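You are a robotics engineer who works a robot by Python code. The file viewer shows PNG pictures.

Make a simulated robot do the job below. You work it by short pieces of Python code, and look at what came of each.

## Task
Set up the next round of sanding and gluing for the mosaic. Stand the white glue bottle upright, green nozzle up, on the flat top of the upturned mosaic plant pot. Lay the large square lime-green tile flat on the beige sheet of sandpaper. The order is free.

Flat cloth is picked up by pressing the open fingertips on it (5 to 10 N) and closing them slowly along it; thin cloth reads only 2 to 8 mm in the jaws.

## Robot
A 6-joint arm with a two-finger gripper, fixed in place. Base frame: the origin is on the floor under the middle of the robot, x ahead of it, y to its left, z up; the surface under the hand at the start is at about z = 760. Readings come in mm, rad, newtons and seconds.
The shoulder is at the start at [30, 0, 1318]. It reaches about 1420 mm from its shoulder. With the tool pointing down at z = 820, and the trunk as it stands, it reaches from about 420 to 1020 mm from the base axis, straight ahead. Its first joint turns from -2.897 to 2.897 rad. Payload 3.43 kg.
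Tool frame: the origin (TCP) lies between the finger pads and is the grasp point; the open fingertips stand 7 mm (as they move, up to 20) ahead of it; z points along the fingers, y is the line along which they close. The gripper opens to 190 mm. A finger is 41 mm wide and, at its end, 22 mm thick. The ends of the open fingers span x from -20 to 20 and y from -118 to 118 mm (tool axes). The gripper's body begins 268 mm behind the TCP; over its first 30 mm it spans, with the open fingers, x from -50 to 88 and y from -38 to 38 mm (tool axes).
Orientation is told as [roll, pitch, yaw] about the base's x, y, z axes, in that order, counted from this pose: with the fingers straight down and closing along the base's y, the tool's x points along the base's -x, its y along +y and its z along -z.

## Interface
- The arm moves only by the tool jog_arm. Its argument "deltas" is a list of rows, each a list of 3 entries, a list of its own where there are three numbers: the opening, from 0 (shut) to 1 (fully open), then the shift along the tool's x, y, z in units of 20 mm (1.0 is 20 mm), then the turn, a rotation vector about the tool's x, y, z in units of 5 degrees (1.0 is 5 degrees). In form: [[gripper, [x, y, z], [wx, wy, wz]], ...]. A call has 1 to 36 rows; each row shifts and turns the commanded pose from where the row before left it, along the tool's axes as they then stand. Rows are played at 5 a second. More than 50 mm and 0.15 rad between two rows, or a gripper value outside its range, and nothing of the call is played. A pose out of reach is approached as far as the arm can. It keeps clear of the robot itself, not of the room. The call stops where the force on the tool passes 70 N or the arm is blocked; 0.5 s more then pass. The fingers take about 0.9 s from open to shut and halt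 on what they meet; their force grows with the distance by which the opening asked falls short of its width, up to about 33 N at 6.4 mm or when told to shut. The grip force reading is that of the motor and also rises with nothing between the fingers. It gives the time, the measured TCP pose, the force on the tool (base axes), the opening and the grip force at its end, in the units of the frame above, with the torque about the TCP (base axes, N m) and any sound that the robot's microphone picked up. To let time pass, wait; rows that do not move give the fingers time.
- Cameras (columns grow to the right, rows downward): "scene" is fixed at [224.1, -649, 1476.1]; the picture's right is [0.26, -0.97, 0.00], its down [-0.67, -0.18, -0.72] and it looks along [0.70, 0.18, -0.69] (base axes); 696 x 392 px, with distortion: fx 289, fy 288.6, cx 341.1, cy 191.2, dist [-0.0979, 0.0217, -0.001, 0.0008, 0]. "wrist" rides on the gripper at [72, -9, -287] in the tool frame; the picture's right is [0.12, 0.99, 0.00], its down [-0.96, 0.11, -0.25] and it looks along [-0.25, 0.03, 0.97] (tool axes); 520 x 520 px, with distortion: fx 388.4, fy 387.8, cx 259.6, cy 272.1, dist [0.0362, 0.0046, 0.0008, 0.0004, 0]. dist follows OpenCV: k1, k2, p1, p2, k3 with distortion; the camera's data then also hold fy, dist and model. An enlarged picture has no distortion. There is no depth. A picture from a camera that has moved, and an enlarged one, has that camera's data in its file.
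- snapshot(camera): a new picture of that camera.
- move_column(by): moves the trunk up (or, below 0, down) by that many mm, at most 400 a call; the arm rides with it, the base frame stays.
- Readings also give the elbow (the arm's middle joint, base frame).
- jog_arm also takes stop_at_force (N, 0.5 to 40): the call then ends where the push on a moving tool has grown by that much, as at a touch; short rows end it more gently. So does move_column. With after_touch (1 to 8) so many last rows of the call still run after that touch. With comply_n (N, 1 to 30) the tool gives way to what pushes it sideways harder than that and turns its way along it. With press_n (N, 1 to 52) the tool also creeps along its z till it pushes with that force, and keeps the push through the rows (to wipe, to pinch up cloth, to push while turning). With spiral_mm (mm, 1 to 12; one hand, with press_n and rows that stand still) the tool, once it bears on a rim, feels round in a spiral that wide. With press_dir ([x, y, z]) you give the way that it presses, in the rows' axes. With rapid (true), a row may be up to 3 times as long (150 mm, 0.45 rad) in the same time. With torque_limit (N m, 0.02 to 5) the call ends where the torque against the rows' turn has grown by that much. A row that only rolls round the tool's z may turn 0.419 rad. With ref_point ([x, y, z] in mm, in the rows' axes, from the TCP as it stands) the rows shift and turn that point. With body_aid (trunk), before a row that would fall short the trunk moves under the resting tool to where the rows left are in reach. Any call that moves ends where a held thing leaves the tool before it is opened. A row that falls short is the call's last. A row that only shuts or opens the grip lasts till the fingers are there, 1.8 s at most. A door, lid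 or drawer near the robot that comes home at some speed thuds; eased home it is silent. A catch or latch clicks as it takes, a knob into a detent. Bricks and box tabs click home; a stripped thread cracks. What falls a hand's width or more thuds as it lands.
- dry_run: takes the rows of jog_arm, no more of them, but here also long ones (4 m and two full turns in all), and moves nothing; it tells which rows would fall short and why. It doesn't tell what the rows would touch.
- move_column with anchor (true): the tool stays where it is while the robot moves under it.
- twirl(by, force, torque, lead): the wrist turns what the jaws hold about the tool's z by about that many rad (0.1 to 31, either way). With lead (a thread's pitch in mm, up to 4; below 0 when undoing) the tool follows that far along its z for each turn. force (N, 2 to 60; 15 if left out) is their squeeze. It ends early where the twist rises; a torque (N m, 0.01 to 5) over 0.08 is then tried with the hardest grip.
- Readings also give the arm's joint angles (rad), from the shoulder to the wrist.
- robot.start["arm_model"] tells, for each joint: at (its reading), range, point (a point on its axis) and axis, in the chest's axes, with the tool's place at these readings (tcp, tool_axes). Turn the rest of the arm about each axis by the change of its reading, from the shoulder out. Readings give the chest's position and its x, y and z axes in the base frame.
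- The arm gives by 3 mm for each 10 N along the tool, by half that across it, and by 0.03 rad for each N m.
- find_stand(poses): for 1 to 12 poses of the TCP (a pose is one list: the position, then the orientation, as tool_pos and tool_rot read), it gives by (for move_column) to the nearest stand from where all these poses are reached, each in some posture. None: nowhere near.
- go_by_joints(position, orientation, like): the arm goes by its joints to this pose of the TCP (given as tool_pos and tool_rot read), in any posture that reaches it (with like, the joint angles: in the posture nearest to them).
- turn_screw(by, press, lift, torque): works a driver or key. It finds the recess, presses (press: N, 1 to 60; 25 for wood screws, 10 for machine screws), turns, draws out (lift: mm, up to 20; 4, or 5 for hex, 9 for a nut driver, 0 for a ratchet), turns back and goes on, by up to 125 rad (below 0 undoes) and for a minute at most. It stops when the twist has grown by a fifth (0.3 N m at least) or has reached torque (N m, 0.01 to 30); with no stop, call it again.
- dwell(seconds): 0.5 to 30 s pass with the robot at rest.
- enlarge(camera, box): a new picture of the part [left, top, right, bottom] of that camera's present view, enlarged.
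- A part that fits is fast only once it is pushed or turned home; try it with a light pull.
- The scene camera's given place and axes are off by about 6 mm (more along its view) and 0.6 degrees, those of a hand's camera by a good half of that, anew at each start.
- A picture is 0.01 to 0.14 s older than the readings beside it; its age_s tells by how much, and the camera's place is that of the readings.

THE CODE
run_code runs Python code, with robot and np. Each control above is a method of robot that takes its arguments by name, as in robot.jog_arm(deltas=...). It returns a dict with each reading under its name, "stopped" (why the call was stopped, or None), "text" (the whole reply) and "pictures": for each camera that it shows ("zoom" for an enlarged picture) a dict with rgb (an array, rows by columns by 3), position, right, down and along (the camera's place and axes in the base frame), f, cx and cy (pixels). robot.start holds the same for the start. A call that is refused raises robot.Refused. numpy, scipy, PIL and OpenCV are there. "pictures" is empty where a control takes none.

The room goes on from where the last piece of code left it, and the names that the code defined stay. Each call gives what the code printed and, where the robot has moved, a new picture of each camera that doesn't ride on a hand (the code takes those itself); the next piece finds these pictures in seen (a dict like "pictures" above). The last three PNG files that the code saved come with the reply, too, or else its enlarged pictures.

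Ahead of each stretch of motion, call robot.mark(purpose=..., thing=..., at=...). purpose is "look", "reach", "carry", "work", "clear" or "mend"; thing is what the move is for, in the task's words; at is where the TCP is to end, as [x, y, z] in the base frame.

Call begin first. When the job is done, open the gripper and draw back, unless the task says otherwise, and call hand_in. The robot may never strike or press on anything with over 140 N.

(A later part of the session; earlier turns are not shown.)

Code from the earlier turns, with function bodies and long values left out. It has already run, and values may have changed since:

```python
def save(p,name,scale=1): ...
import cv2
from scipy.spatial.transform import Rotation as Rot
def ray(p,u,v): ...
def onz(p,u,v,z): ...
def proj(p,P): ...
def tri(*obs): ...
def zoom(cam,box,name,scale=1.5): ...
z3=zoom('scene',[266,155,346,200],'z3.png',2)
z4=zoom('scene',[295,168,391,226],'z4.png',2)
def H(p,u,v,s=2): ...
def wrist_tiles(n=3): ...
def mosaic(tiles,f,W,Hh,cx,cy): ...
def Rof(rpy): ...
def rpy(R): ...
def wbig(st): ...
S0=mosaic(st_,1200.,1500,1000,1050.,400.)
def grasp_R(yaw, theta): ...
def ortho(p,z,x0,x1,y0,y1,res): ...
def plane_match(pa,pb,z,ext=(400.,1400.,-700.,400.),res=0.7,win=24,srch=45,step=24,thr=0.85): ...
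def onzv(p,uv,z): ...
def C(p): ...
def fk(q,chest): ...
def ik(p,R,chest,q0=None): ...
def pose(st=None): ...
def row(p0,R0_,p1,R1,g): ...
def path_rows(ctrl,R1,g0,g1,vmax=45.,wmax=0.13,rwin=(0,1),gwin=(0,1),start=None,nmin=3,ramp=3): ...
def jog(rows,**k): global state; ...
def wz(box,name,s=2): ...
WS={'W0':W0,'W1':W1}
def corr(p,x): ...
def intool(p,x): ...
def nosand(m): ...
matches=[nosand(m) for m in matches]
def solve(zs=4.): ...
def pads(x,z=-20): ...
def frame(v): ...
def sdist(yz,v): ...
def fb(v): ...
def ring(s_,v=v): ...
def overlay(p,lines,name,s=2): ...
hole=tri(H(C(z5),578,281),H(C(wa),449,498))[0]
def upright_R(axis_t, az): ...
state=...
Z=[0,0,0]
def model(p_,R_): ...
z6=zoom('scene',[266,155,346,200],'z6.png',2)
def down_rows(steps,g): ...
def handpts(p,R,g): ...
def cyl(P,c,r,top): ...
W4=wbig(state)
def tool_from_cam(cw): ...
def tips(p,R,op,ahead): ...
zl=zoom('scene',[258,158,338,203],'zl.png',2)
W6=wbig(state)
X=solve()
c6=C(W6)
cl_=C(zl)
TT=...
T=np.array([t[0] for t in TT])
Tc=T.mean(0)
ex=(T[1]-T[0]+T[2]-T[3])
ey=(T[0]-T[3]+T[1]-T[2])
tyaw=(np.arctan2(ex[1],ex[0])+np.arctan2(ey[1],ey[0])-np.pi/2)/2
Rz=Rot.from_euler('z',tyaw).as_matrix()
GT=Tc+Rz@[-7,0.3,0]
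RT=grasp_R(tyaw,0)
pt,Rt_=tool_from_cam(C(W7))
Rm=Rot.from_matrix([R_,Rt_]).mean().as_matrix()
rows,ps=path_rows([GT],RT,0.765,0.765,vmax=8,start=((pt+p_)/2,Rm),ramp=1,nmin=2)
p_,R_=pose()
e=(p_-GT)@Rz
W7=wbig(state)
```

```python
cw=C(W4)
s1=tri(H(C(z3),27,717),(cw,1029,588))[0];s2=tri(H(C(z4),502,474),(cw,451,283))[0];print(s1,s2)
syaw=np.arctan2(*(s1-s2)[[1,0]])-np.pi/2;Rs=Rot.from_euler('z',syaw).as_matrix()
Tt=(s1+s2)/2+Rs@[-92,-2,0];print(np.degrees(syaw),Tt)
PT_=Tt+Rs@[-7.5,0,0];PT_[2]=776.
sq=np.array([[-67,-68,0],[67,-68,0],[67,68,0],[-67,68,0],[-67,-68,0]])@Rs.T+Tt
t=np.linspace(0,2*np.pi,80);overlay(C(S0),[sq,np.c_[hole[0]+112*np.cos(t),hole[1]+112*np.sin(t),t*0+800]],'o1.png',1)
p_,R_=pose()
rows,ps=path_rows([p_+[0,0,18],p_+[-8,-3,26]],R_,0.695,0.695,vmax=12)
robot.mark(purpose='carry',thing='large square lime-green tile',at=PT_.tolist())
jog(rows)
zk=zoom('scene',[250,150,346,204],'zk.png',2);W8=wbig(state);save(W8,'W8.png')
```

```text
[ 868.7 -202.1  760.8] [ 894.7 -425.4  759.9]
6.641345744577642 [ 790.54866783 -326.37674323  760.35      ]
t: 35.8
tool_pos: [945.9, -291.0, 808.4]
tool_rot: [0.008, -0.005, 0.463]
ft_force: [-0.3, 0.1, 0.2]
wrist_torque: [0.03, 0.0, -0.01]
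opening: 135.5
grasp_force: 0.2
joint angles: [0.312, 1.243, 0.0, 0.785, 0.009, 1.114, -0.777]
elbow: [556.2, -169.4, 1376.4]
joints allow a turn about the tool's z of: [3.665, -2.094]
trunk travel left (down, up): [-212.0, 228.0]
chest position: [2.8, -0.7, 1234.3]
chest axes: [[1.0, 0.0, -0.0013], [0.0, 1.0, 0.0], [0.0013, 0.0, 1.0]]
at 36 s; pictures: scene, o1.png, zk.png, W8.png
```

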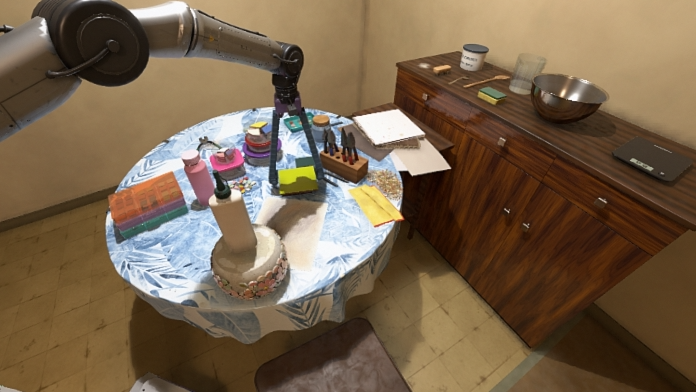

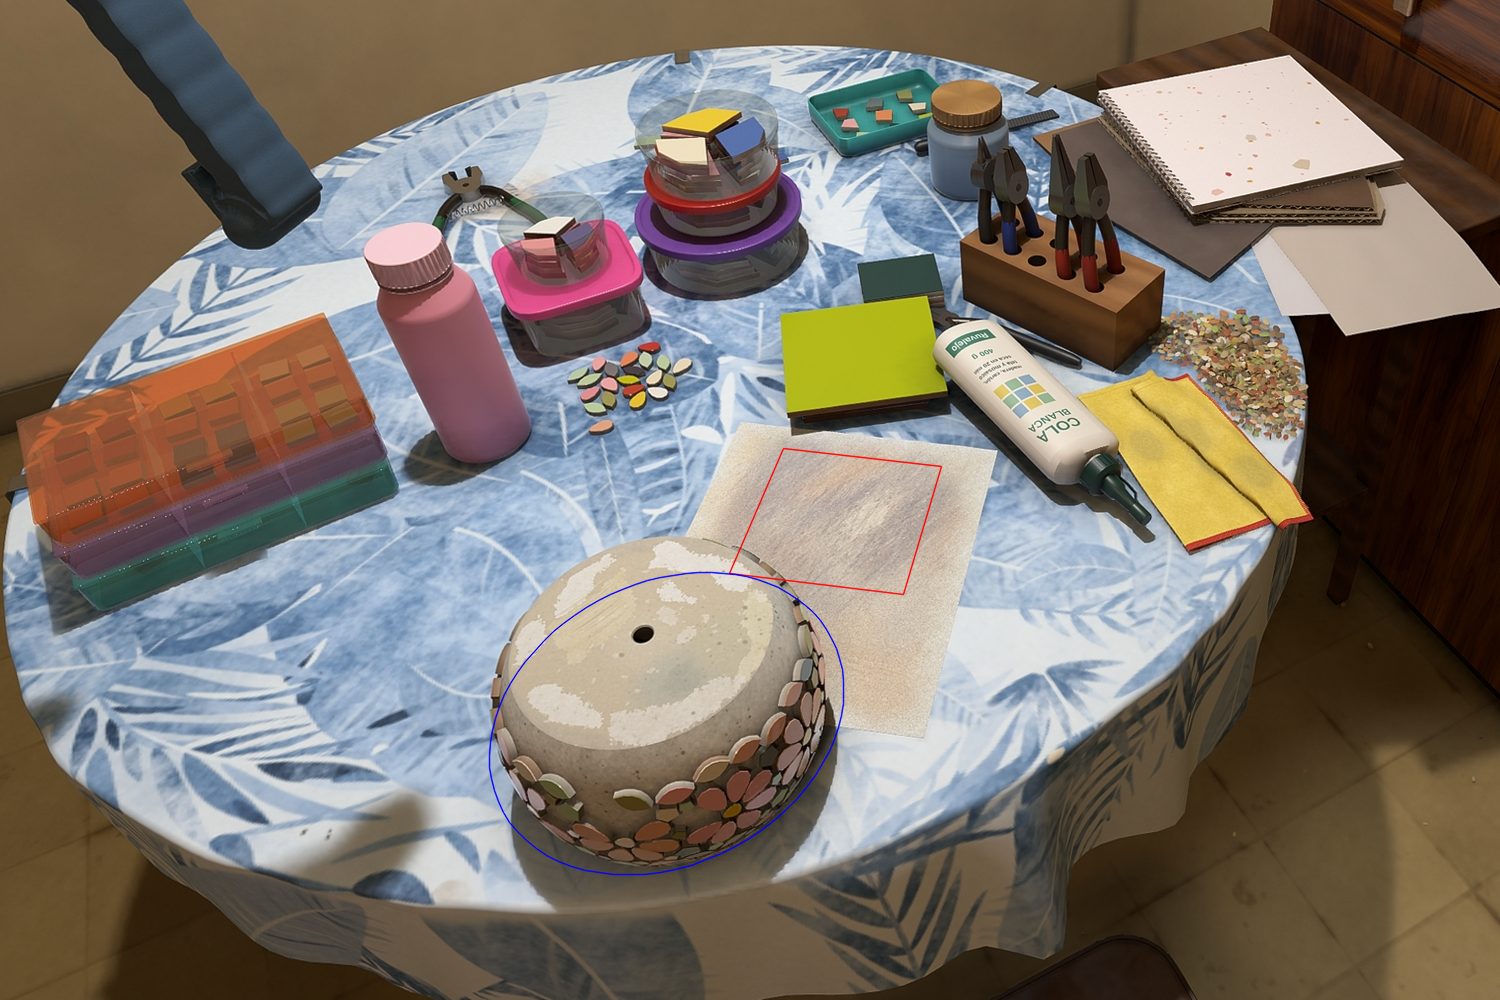

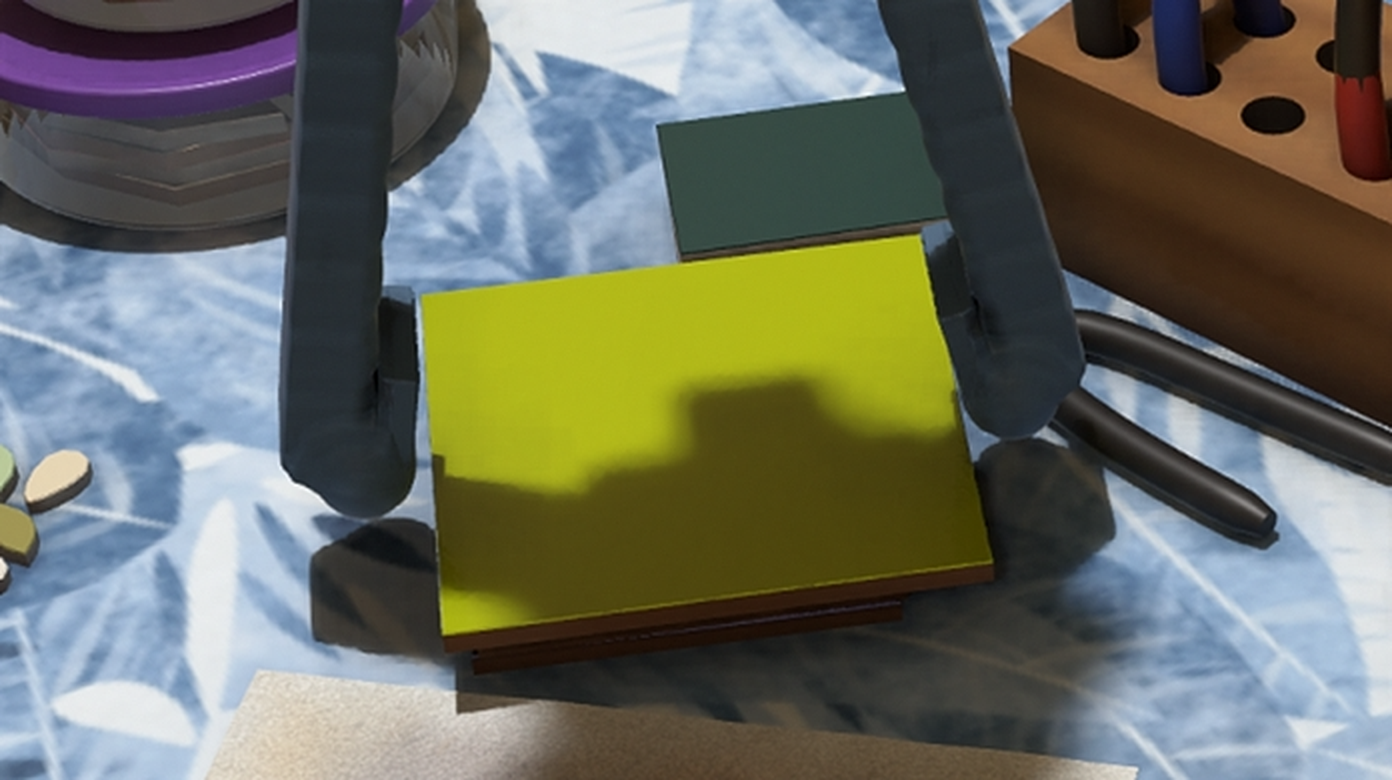

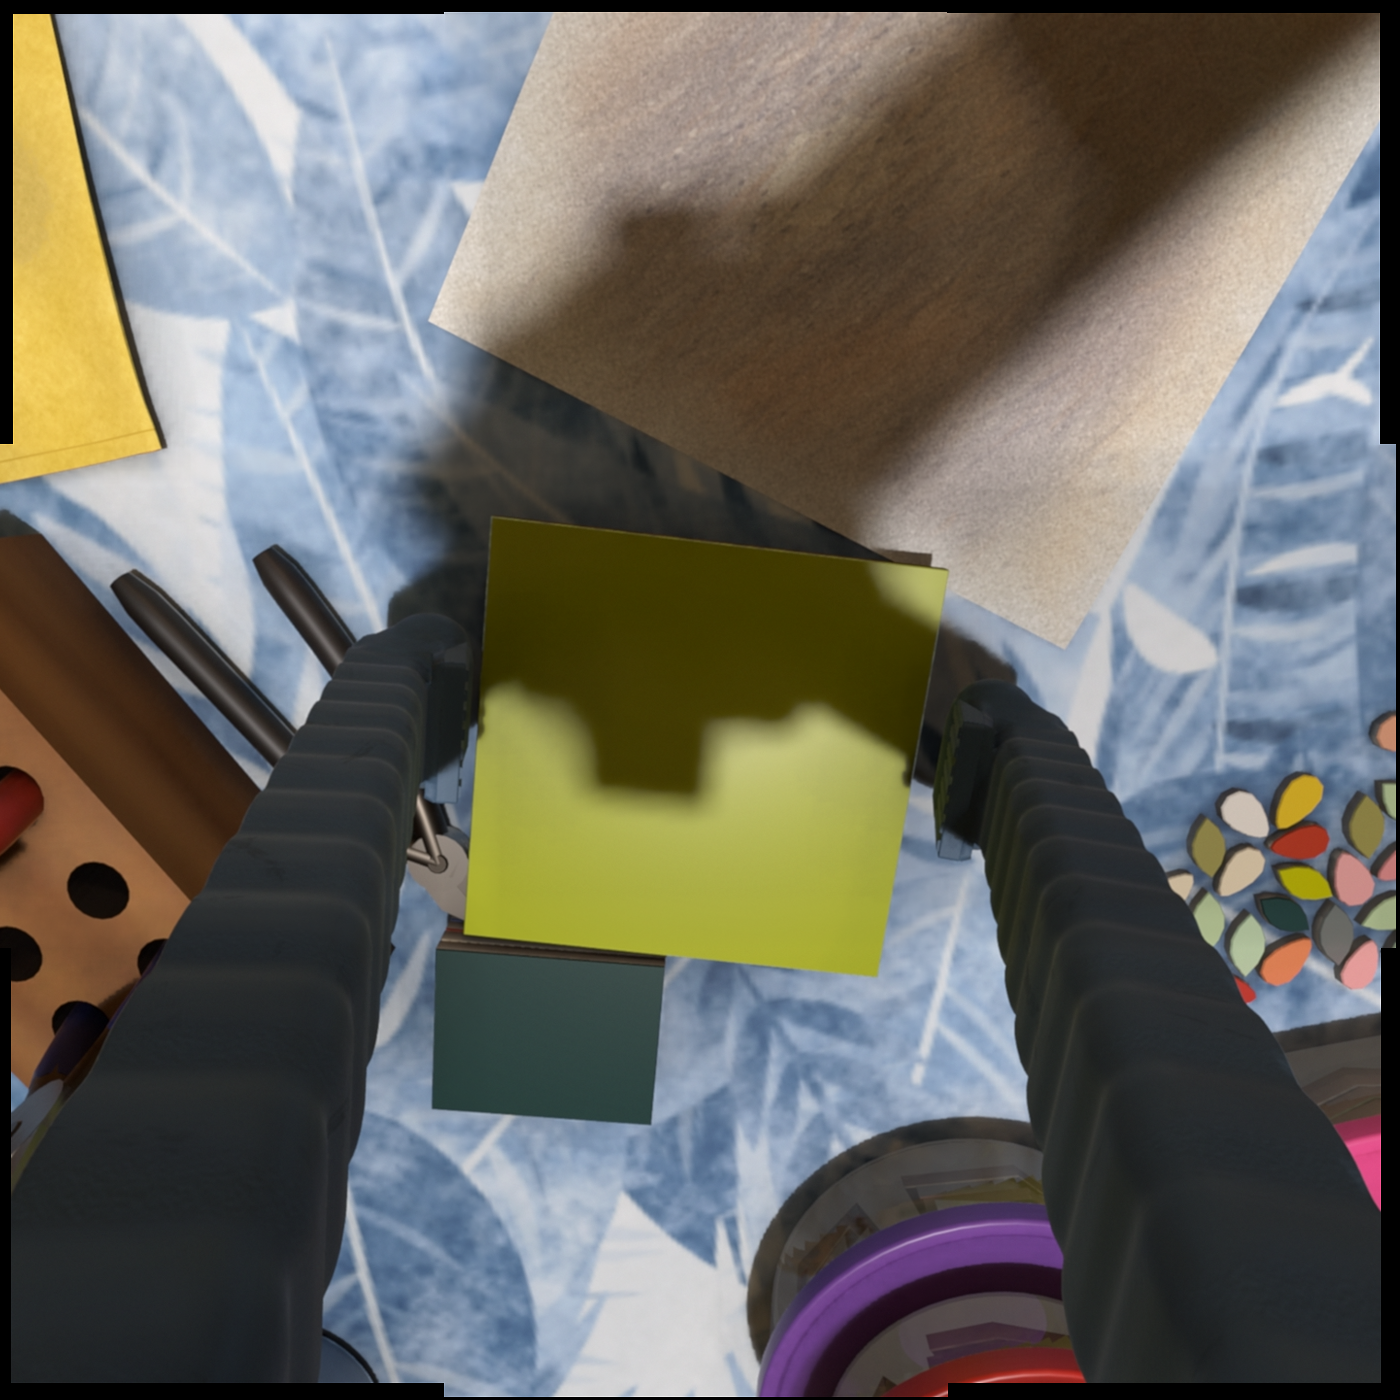

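```python
def corners(p,s=1):
    im=np.asarray(p['rgb']).astype(np.uint8)
    if s>1: im=cv2.resize(im,None,fx=s,fy=s,interpolation=cv2.INTER_CUBIC)
    hsv=cv2.cvtColor(im,cv2.COLOR_RGB2HSV);m=((hsv[...,0]>=25)&(hsv[...,0]<=38)&(hsv[...,1]>80)&(hsv[...,2]>40)).astype(np.uint8)
    c=max(cv2.findContours(m,cv2.RETR_EXTERNAL,cv2.CHAIN_APPROX_NONE)[0],key=cv2.contourArea)
    q=cv2.approxPolyDP(cv2.convexHull(c),15,True)[:,0].astype(float);return (q+0.5)/s-0.5
for p in (zl,zk):
    q=np.array([onz(C(p),u,v_,784.8) for u,v_ in corners(p,4)]);print(q.round(1).tolist(),q.mean(0))
Tc2=q.mean(0)
c8=C(W8);pt,Rt_=tool_from_cam(c8);q=np.array([onz(c8,u,v_,784.8) for u,v_ in corners(W8)]);print(q.round(1).tolist(),q.mean(0),pt,(q.mean(0)-pt)@Rz)
```

```text
[[1052.3, -315.5, 784.8], [931.3, -375.6, 784.8], [871.4, -253.9, 784.8], [991.4, -194.4, 784.8]] [ 961.60427642 -284.82390756  784.8       ]
[[1051.6, -315.4, 784.8], [930.4, -377.5, 784.8], [869.7, -255.2, 784.8], [990.3, -196.3, 784.8]] [ 960.48424314 -286.10619177  784.8       ]
[[930.2, -376.5, 784.8], [870.0, -255.2, 784.8], [989.8, -195.7, 784.8], [1050.7, -317.0, 784.8]] [ 960.17773062 -286.08452792  784.8       ] [ 945.48975565 -291.22986774  809.54560272] [ 15.43560779  -1.98825111 -24.74560272]
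at 36 s; pictures: none, as the robot has not moved
```

```python
GT=np.array([960.2,-286.1,780.8])
p_,R_=pose();Rm=Rot.from_matrix([R_,Rt_,RT]).mean().as_matrix()
rows,ps=path_rows([GT+[0,0,25],GT],RT,0.775,0.775,vmax=14,start=((pt+p_)/2,Rm),ramp=2)
for r in rows: r[0]=0.77
robot.mark(purpose='mend',thing='large square lime-green tile',at=GT.tolist())
jog(rows)
p_,R_=pose();e=(p_-GT)@Rz;print(e,rpy(R_))
if abs(e[2])<2.2 and abs(e[1])<2.5 and abs(rpy(R_)[0])<0.015 and np.linalg.norm(state['ft_force'])<3:
    jog([[0.73,Z,Z],[0.65,Z,Z],[0.65,Z,Z]])
zk=zoom('scene',[258,158,338,203],'zk.png',2);W7=wbig(state);save(W7,'W7.png')
print(GT,tool_from_cam(C(W7))[0])
```

```text
t: 36.9
tool_pos: [960.8, -286.2, 780.5]
tool_rot: [-0.002, 0.004, 0.47]
ft_force: [-1.1, 0.4, 2.5]
wrist_torque: [-0.23, -0.2, -0.03]
opening: 146.0
grasp_force: 0.0
joint angles: [0.298, 1.314, 0.0, 0.682, -0.003, 1.145, -0.766]
elbow: [565.2, -165.5, 1335.9]
joints allow a turn about the tool's z of: [3.665, -2.094]
trunk travel left (down, up): [-212.0, 228.0]
chest position: [2.3, -0.5, 1234.3]
chest axes: [[1.0, 0.0, -0.001], [0.0, 1.0, -0.0001], [0.001, 0.0001, 1.0]]
[ 0.49143106 -0.35846271 -0.3       ] [-0.002  0.004  0.47 ]
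t: 38.3
tool_pos: [960.2, -286.0, 780.3]
tool_rot: [0.003, 0.0, 0.469]
ft_force: [0.6, 0.2, 0.4]
mean force: [-0.33, 0.02, 0.64]
wrist_torque: [0.01, 0.03, -0.02]
opening: 136.3
grasp_force: 33.0
joint angles: [0.3, 1.318, 0.0, 0.677, 0.002, 1.15, -0.77]
elbow: [566.7, -166.8, 1333.9]
joints allow a turn about the tool's z of: [3.665, -2.094]
trunk travel left (down, up): [-212.0, 228.0]
chest position: [2.7, -0.6, 1234.3]
chest axes: [[1.0, 0.0, -0.0013], [0.0, 1.0, 0.0], [0.0013, 0.0, 1.0]]
[ 960.2 -286.1  780.8] [ 960.89187636 -287.40981424  780.62979001]
at 38 s; pictures: scene, zk.png, W7.png
```

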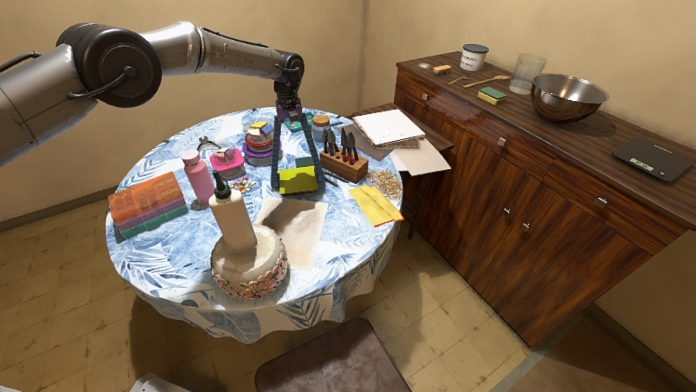

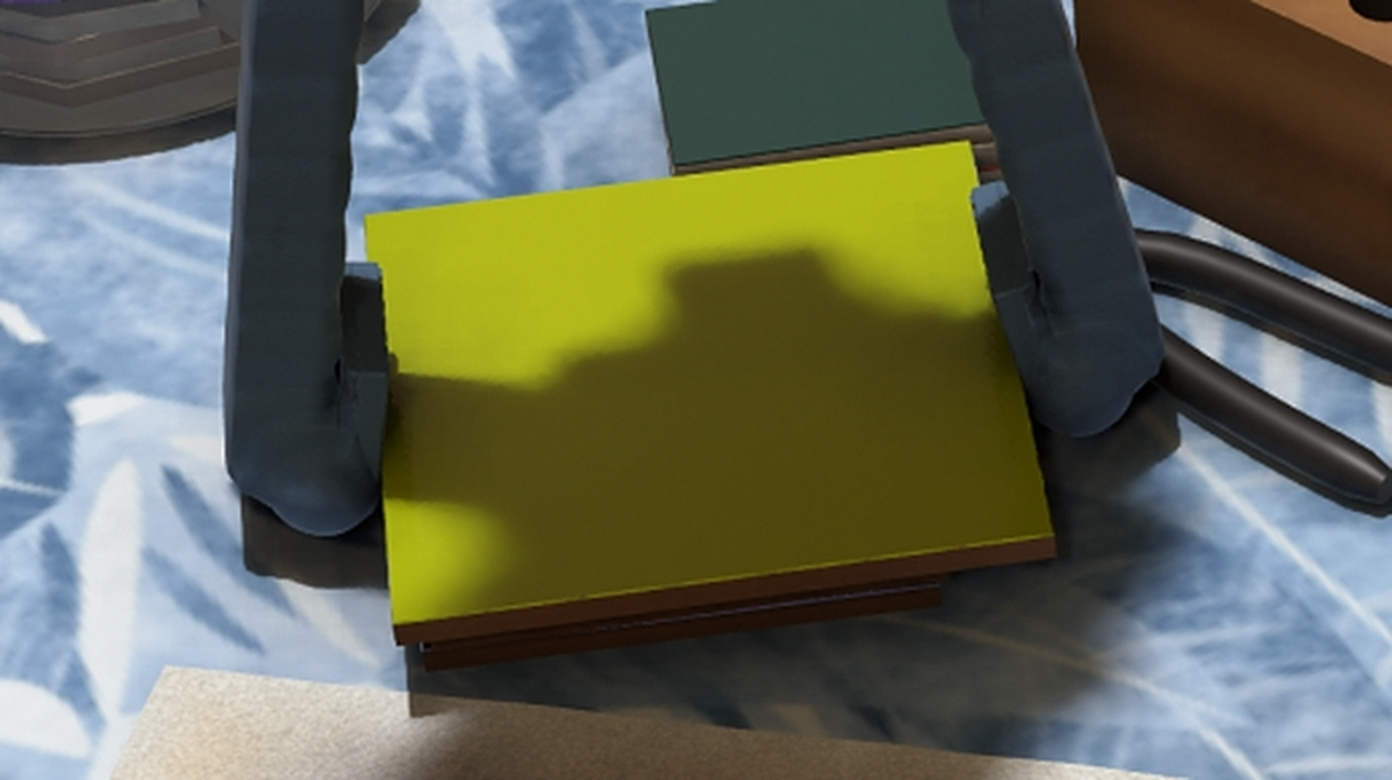

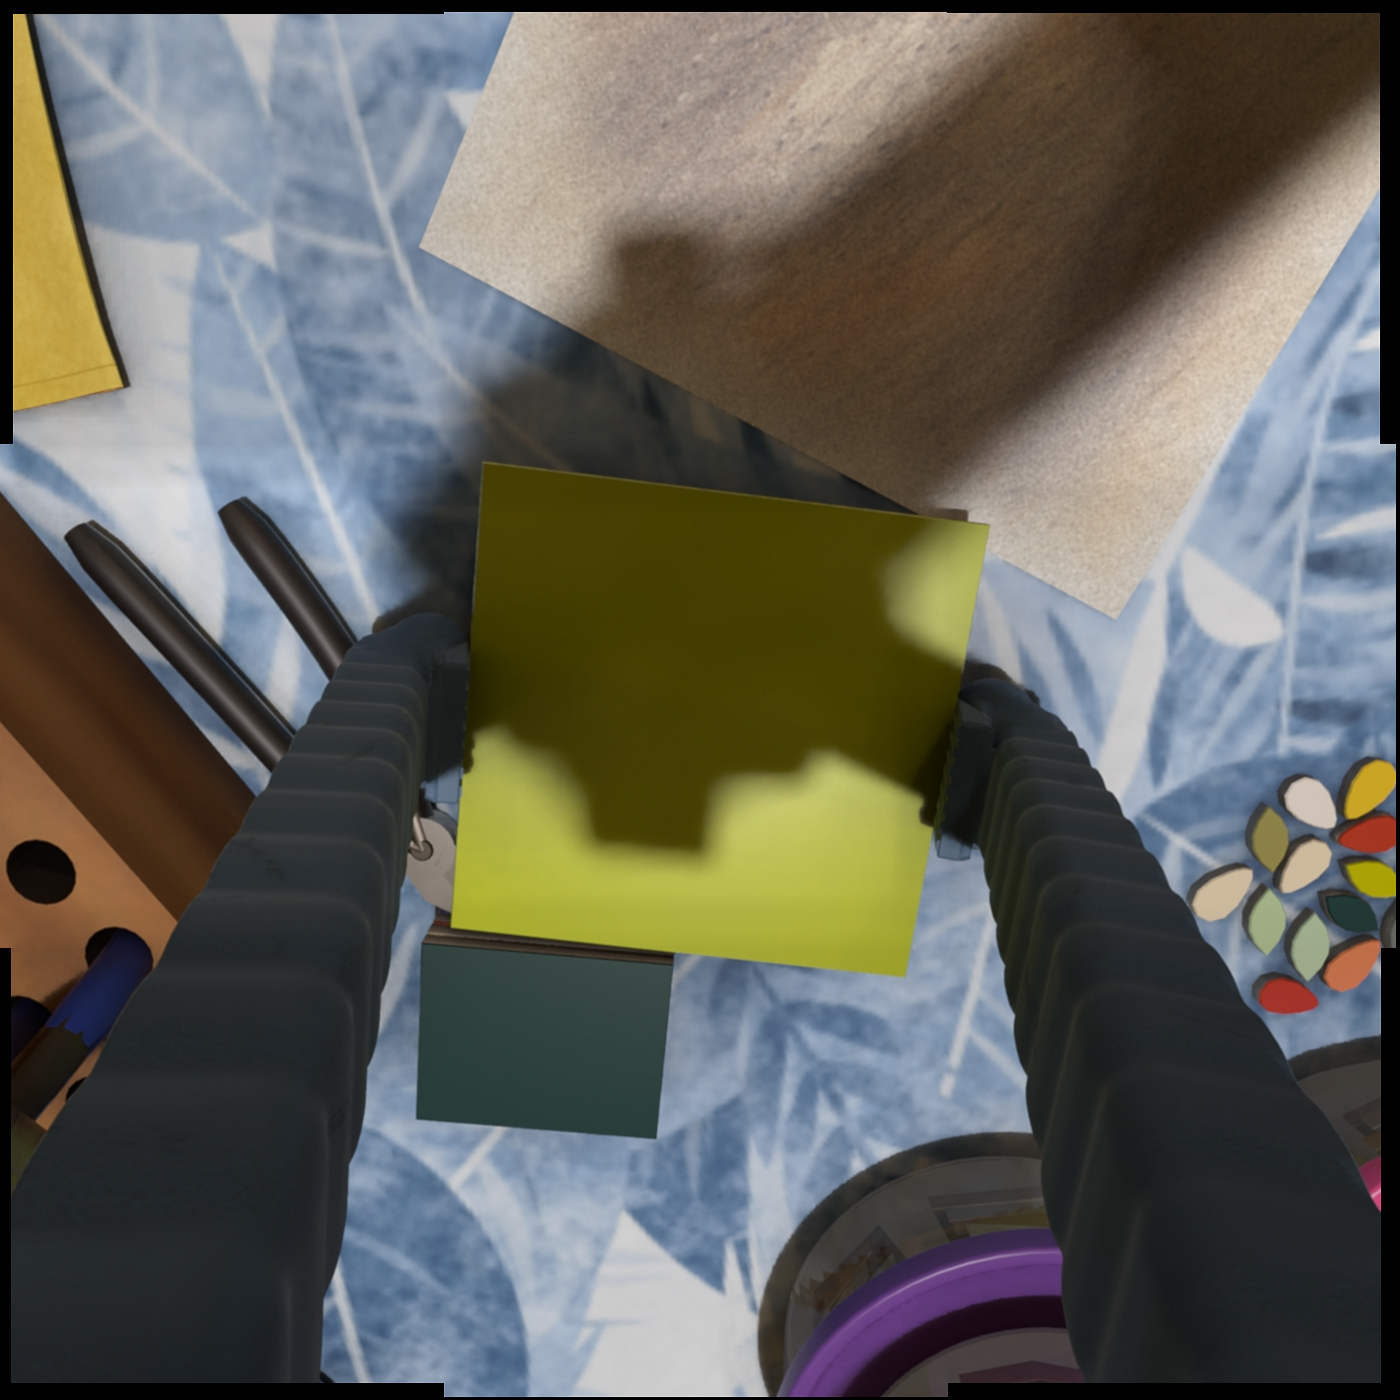

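```python
PT_=Tt.copy();PT_[2]=775.5
robot.mark(purpose='carry',thing='large square lime-green tile',at=PT_.tolist())
jog(down_rows([-2,-4,-5,-5,-2],0.65))
zk=zoom('scene',[250,150,346,204],'zk.png',2);W8=wbig(state);save(W8,'W8.png')
print(corners(W7).tolist(),corners(W8).tolist())
```

```text
t: 39.8
tool_pos: [960.7, -286.3, 799.4]
tool_rot: [0.003, 0.002, 0.469]
ft_force: [0.4, -1.0, -2.1]
wrist_torque: [0.0, -0.01, -0.02]
opening: 136.3
grasp_force: 32.7
joint angles: [0.298, 1.299, 0.0, 0.679, 0.0, 1.166, -0.77]
elbow: [566.2, -163.3, 1346.1]
joints allow a turn about the tool's z of: [3.665, -2.094]
trunk travel left (down, up): [-212.0, 228.0]
chest position: [2.9, -0.7, 1234.3]
chest axes: [[1.0, 0.0, -0.0015], [0.0, 1.0, 0.0001], [0.0015, -0.0001, 1.0]]
[[485.0, 461.0], [988.0, 525.0], [903.0, 976.0], [450.0, 928.0]] [[484.0, 462.0], [988.0, 525.0], [903.0, 976.0], [450.0, 926.0]]
at 40 s; pictures: scene, zk.png, W8.png
```

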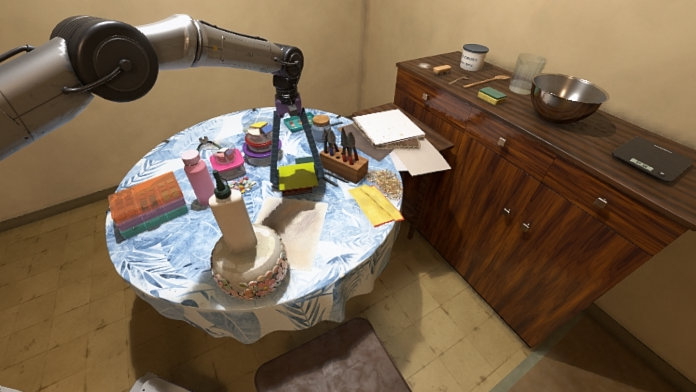

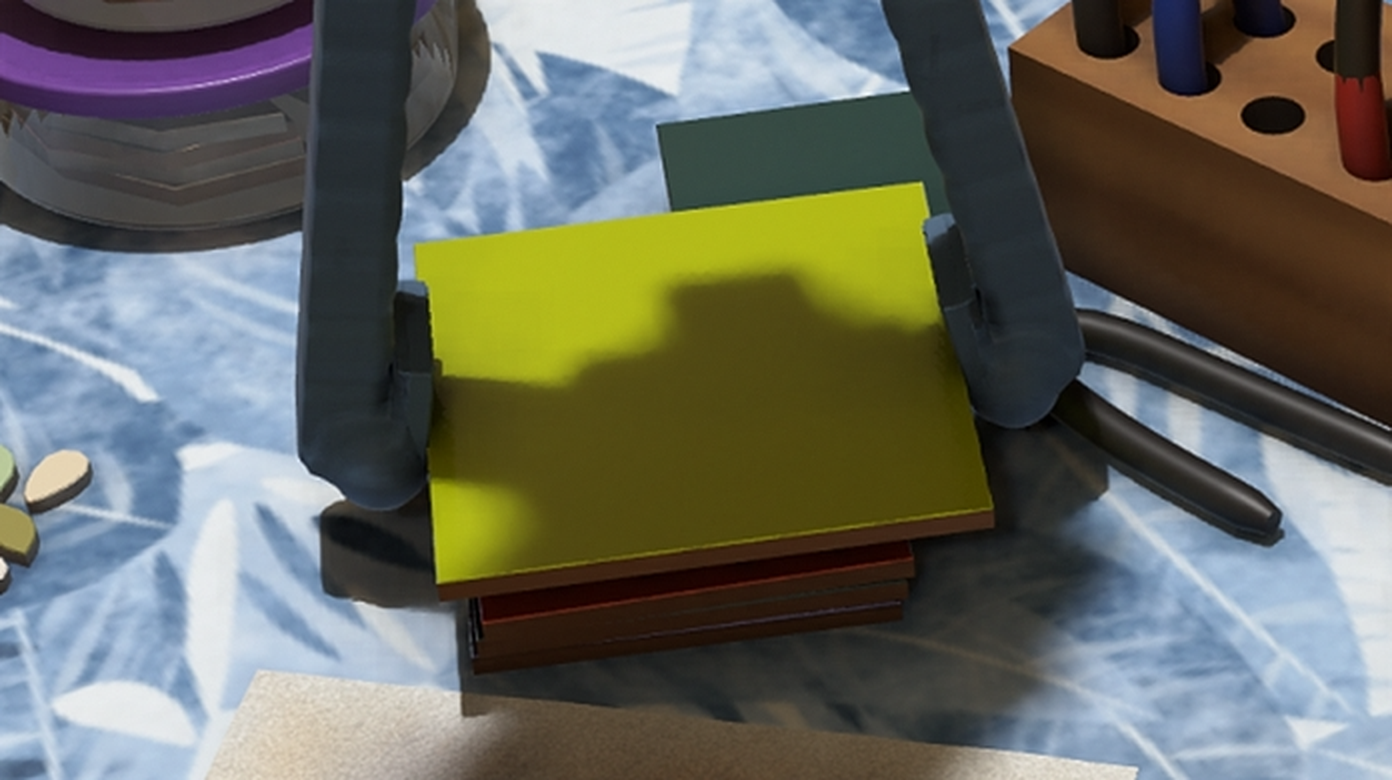

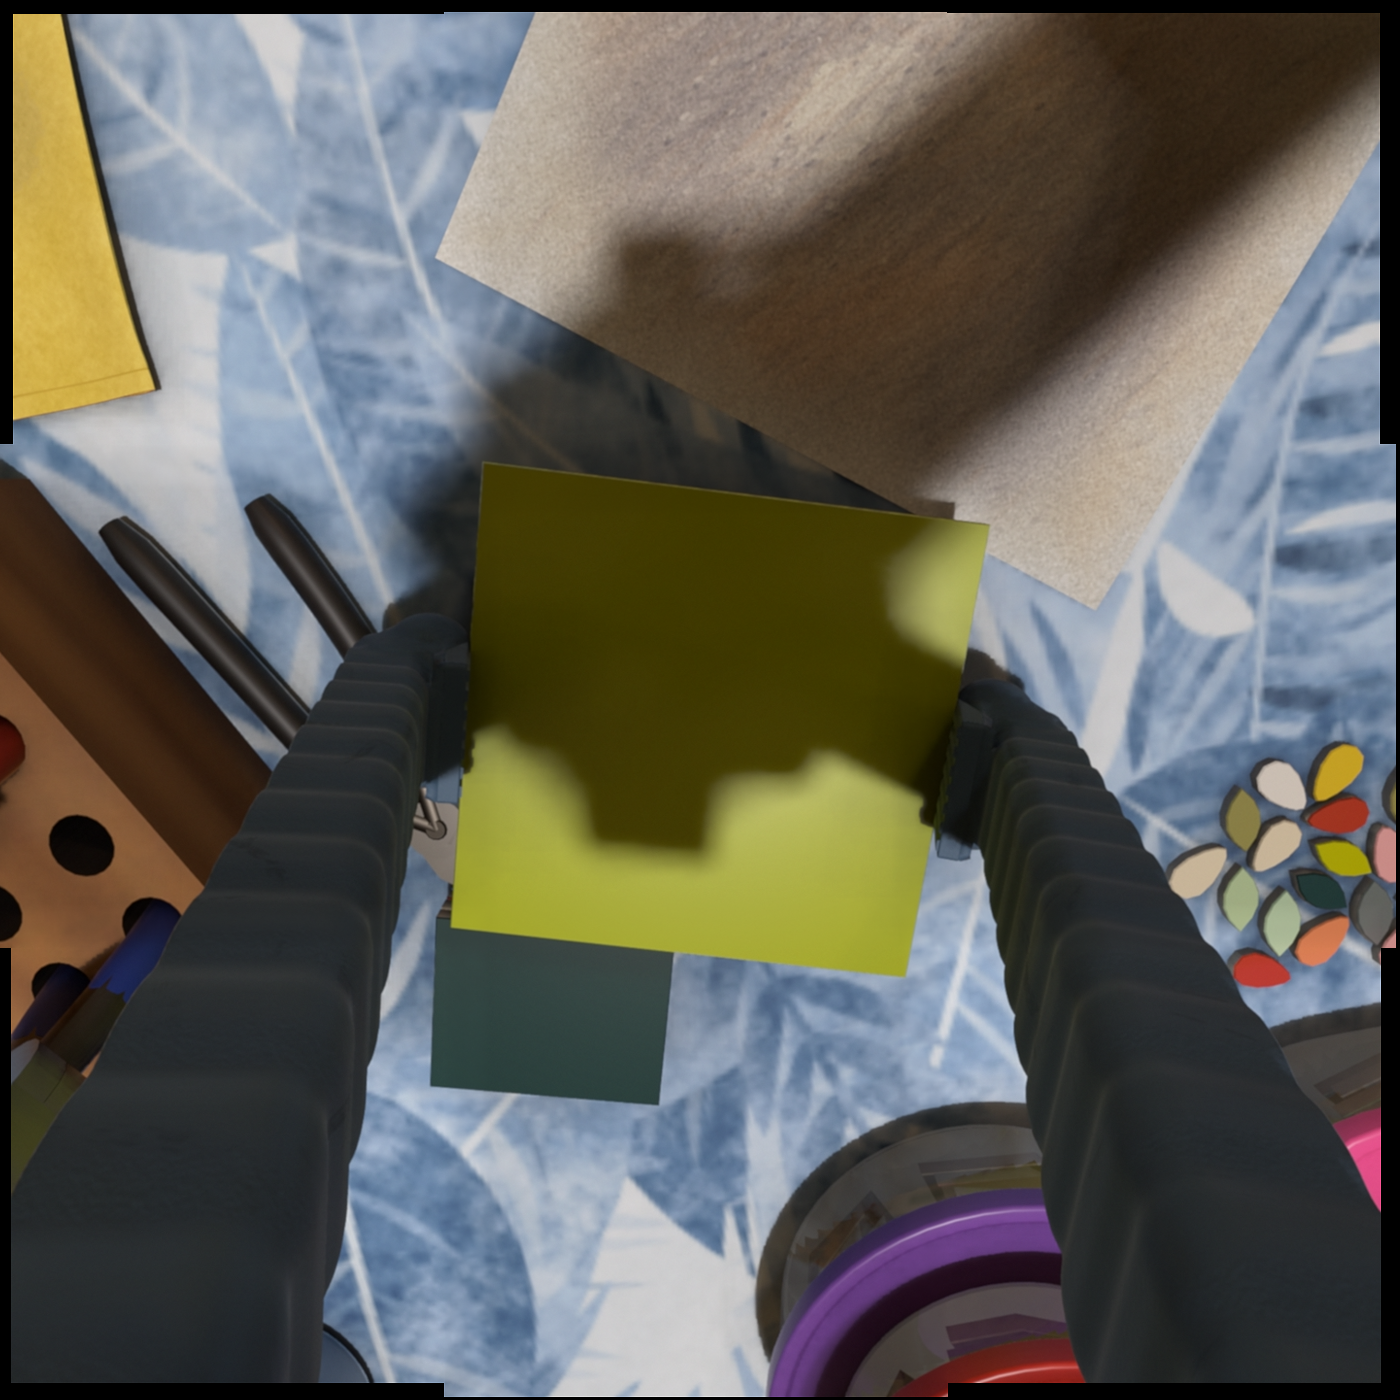

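```python
p_,R_=pose();RS=grasp_R(syaw,0)
rows,ps=path_rows([p_+[-30,-8,22],PT_+[25,6,45],PT_+[0,0,7]],RS,0.65,0.65,vmax=26,wmax=0.08)
d=robot.dry_run(deltas=rows)['text'];print(len(rows),d,min(cyl(handpts(p,R,0.72),hole[:2],36,1128) for p,R in ps))
if 'every row is in reach' in d:
    jog(rows)
    if state['stopped'] is None and state['grasp_force']>25:
        jog(down_rows([3,2,1,1,1,1,1],0.65),stop_at_force=2.5)
zk=zoom('scene',[225,175,365,254],'zk.png',2);W9=wbig(state);save(W9,'W9.png')
```

```text
10 every row is in reach 63.0
t: 42.2
tool_pos: [790.9, -326.0, 783.6]
tool_rot: [0.002, -0.002, 0.116]
ft_force: [0.5, 0.4, -2.0]
wrist_torque: [-0.02, 0.06, -0.01]
opening: 136.3
grasp_force: 32.1
joint angles: [0.407, 1.021, 0.0, 1.403, 0.003, 0.716, -0.527]
elbow: [499.7, -204.9, 1497.0]
joints allow a turn about the tool's z of: [3.491, -2.443]
trunk travel left (down, up): [-212.0, 228.0]
chest position: [2.6, -0.6, 1234.3]
chest axes: [[1.0, 0.0, -0.0012], [0.0, 1.0, 0.0], [0.0012, 0.0, 1.0]]
t: 43.6
tool_pos: [790.1, -325.1, 775.2]
tool_rot: [0.002, -0.002, 0.116]
ft_force: [-0.6, 0.7, -1.8]
wrist_torque: [-0.08, -0.04, -0.01]
opening: 136.3
grasp_force: 33.0
joint angles: [0.407, 1.028, 0.0, 1.407, 0.005, 0.705, -0.527]
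elbow: [498.6, -203.6, 1489.0]
joints allow a turn about the tool's z of: [3.491, -2.443]
trunk travel left (down, up): [-212.0, 228.0]
chest position: [2.6, -0.7, 1234.3]
chest axes: [[1.0, 0.0, -0.0012], [0.0, 1.0, 0.0001], [0.0012, -0.0001, 1.0]]
stopped in row 5: the force on the tool changed by as much as was asked; the commanded pose now lies on the row's line, as far along as the tool got
at 44 s; pictures: scene, zk.png, W9.png
```

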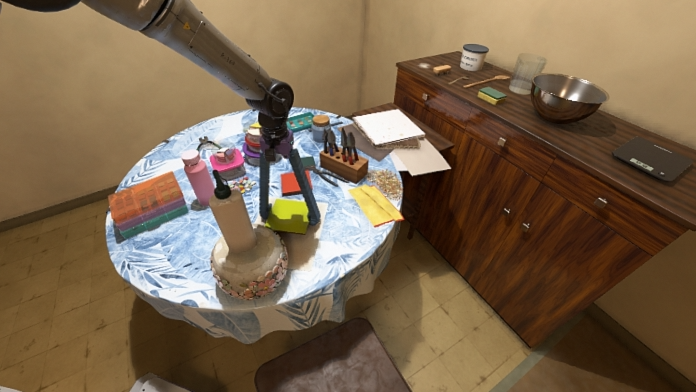

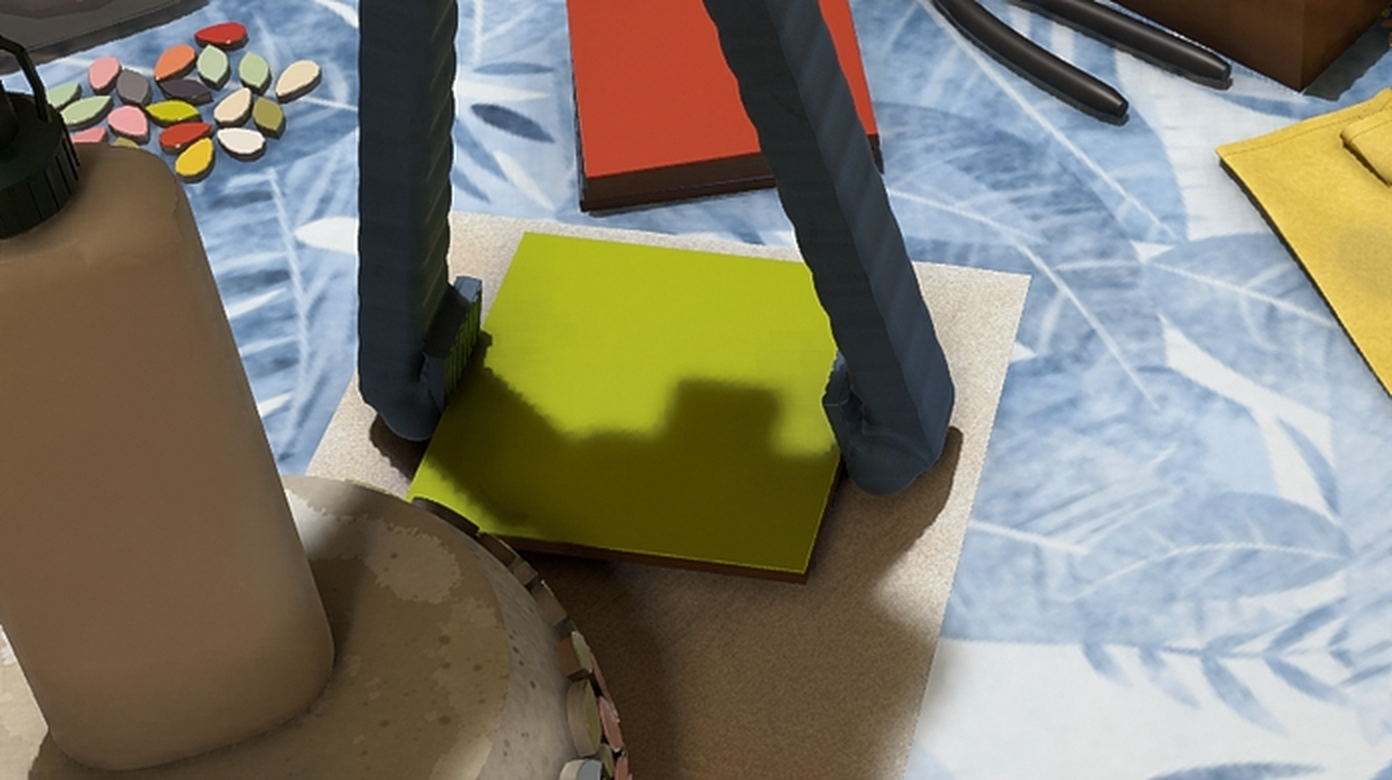

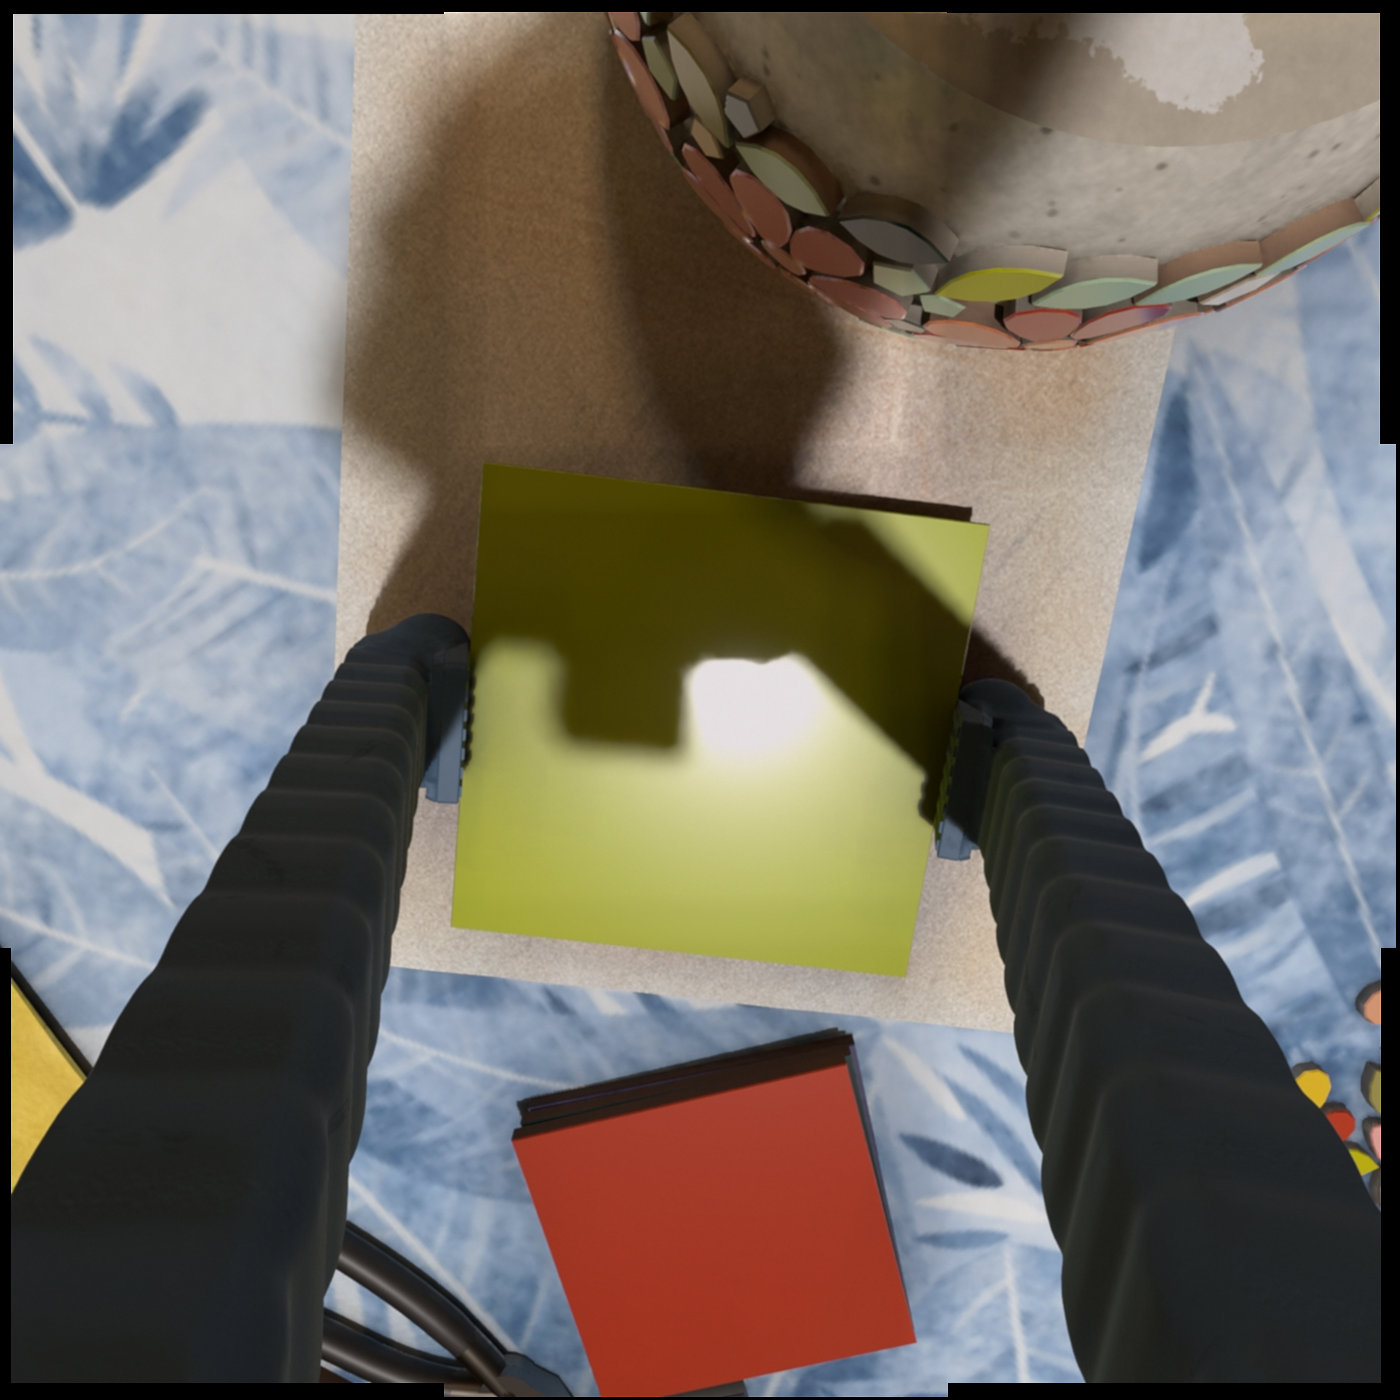

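```python
p_,R_=pose();end=p_+[30,0,150]
robot.mark(purpose='clear',thing='large square lime-green tile',at=end.tolist())
jog([[0.70,Z,Z],[0.725,Z,Z],[0.75,Z,Z],[0.8,Z,Z]])
if state['opening']>146:
    rows,ps=path_rows([p_+[0,0,80],end],R_,0.8,0.8,vmax=40)
    jog(rows)
zk=zoom('scene',[150,150,410,305],'zk.png',2);W10=wbig(state);save(W10,'W10.png')
st_=[robot.enlarge(camera='scene',box=[x,y,x+160,y+90])['pictures']['zoom'] for x in (95,200,305) for y in (95,170,245)]
S1=mosaic(st_,1200.,1500,1000,1050.,400.);save(S1,'S1.png')
```

```text
t: 45.2
tool_pos: [790.2, -325.3, 775.7]
tool_rot: [0.002, -0.008, 0.116]
ft_force: [0.1, -0.4, -0.7]
mean force: [-0.15, -0.06, -0.42]
wrist_torque: [0.01, -0.03, 0.02]
opening: 152.2
grasp_force: 0.0
joint angles: [0.407, 1.026, 0.0, 1.41, 0.009, 0.698, -0.531]
elbow: [499.0, -202.8, 1490.8]
joints allow a turn about the tool's z of: [3.491, -2.443]
trunk travel left (down, up): [-212.0, 228.0]
chest position: [2.2, -0.7, 1234.3]
chest axes: [[1.0, 0.0, -0.0009], [0.0, 1.0, 0.0], [0.0009, 0.0, 1.0]]
t: 46.8
tool_pos: [820.6, -324.9, 925.7]
tool_rot: [0.0, 0.003, 0.119]
ft_force: [-0.2, 0.1, 0.5]
wrist_torque: [0.02, -0.01, -0.01]
opening: 152.2
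grasp_force: 0.1
joint angles: [0.389, 0.904, 0.0, 1.276, -0.002, 0.96, -0.506]
elbow: [468.3, -182.3, 1551.6]
joints allow a turn about the tool's z of: [3.491, -2.443]
trunk travel left (down, up): [-212.0, 228.0]
chest position: [2.3, -0.6, 1234.3]
chest axes: [[1.0, 0.0, -0.0009], [0.0, 1.0, 0.0], [0.0009, 0.0, 1.0]]
at 47 s; pictures: scene, zk.png, W10.png, S1.png
```

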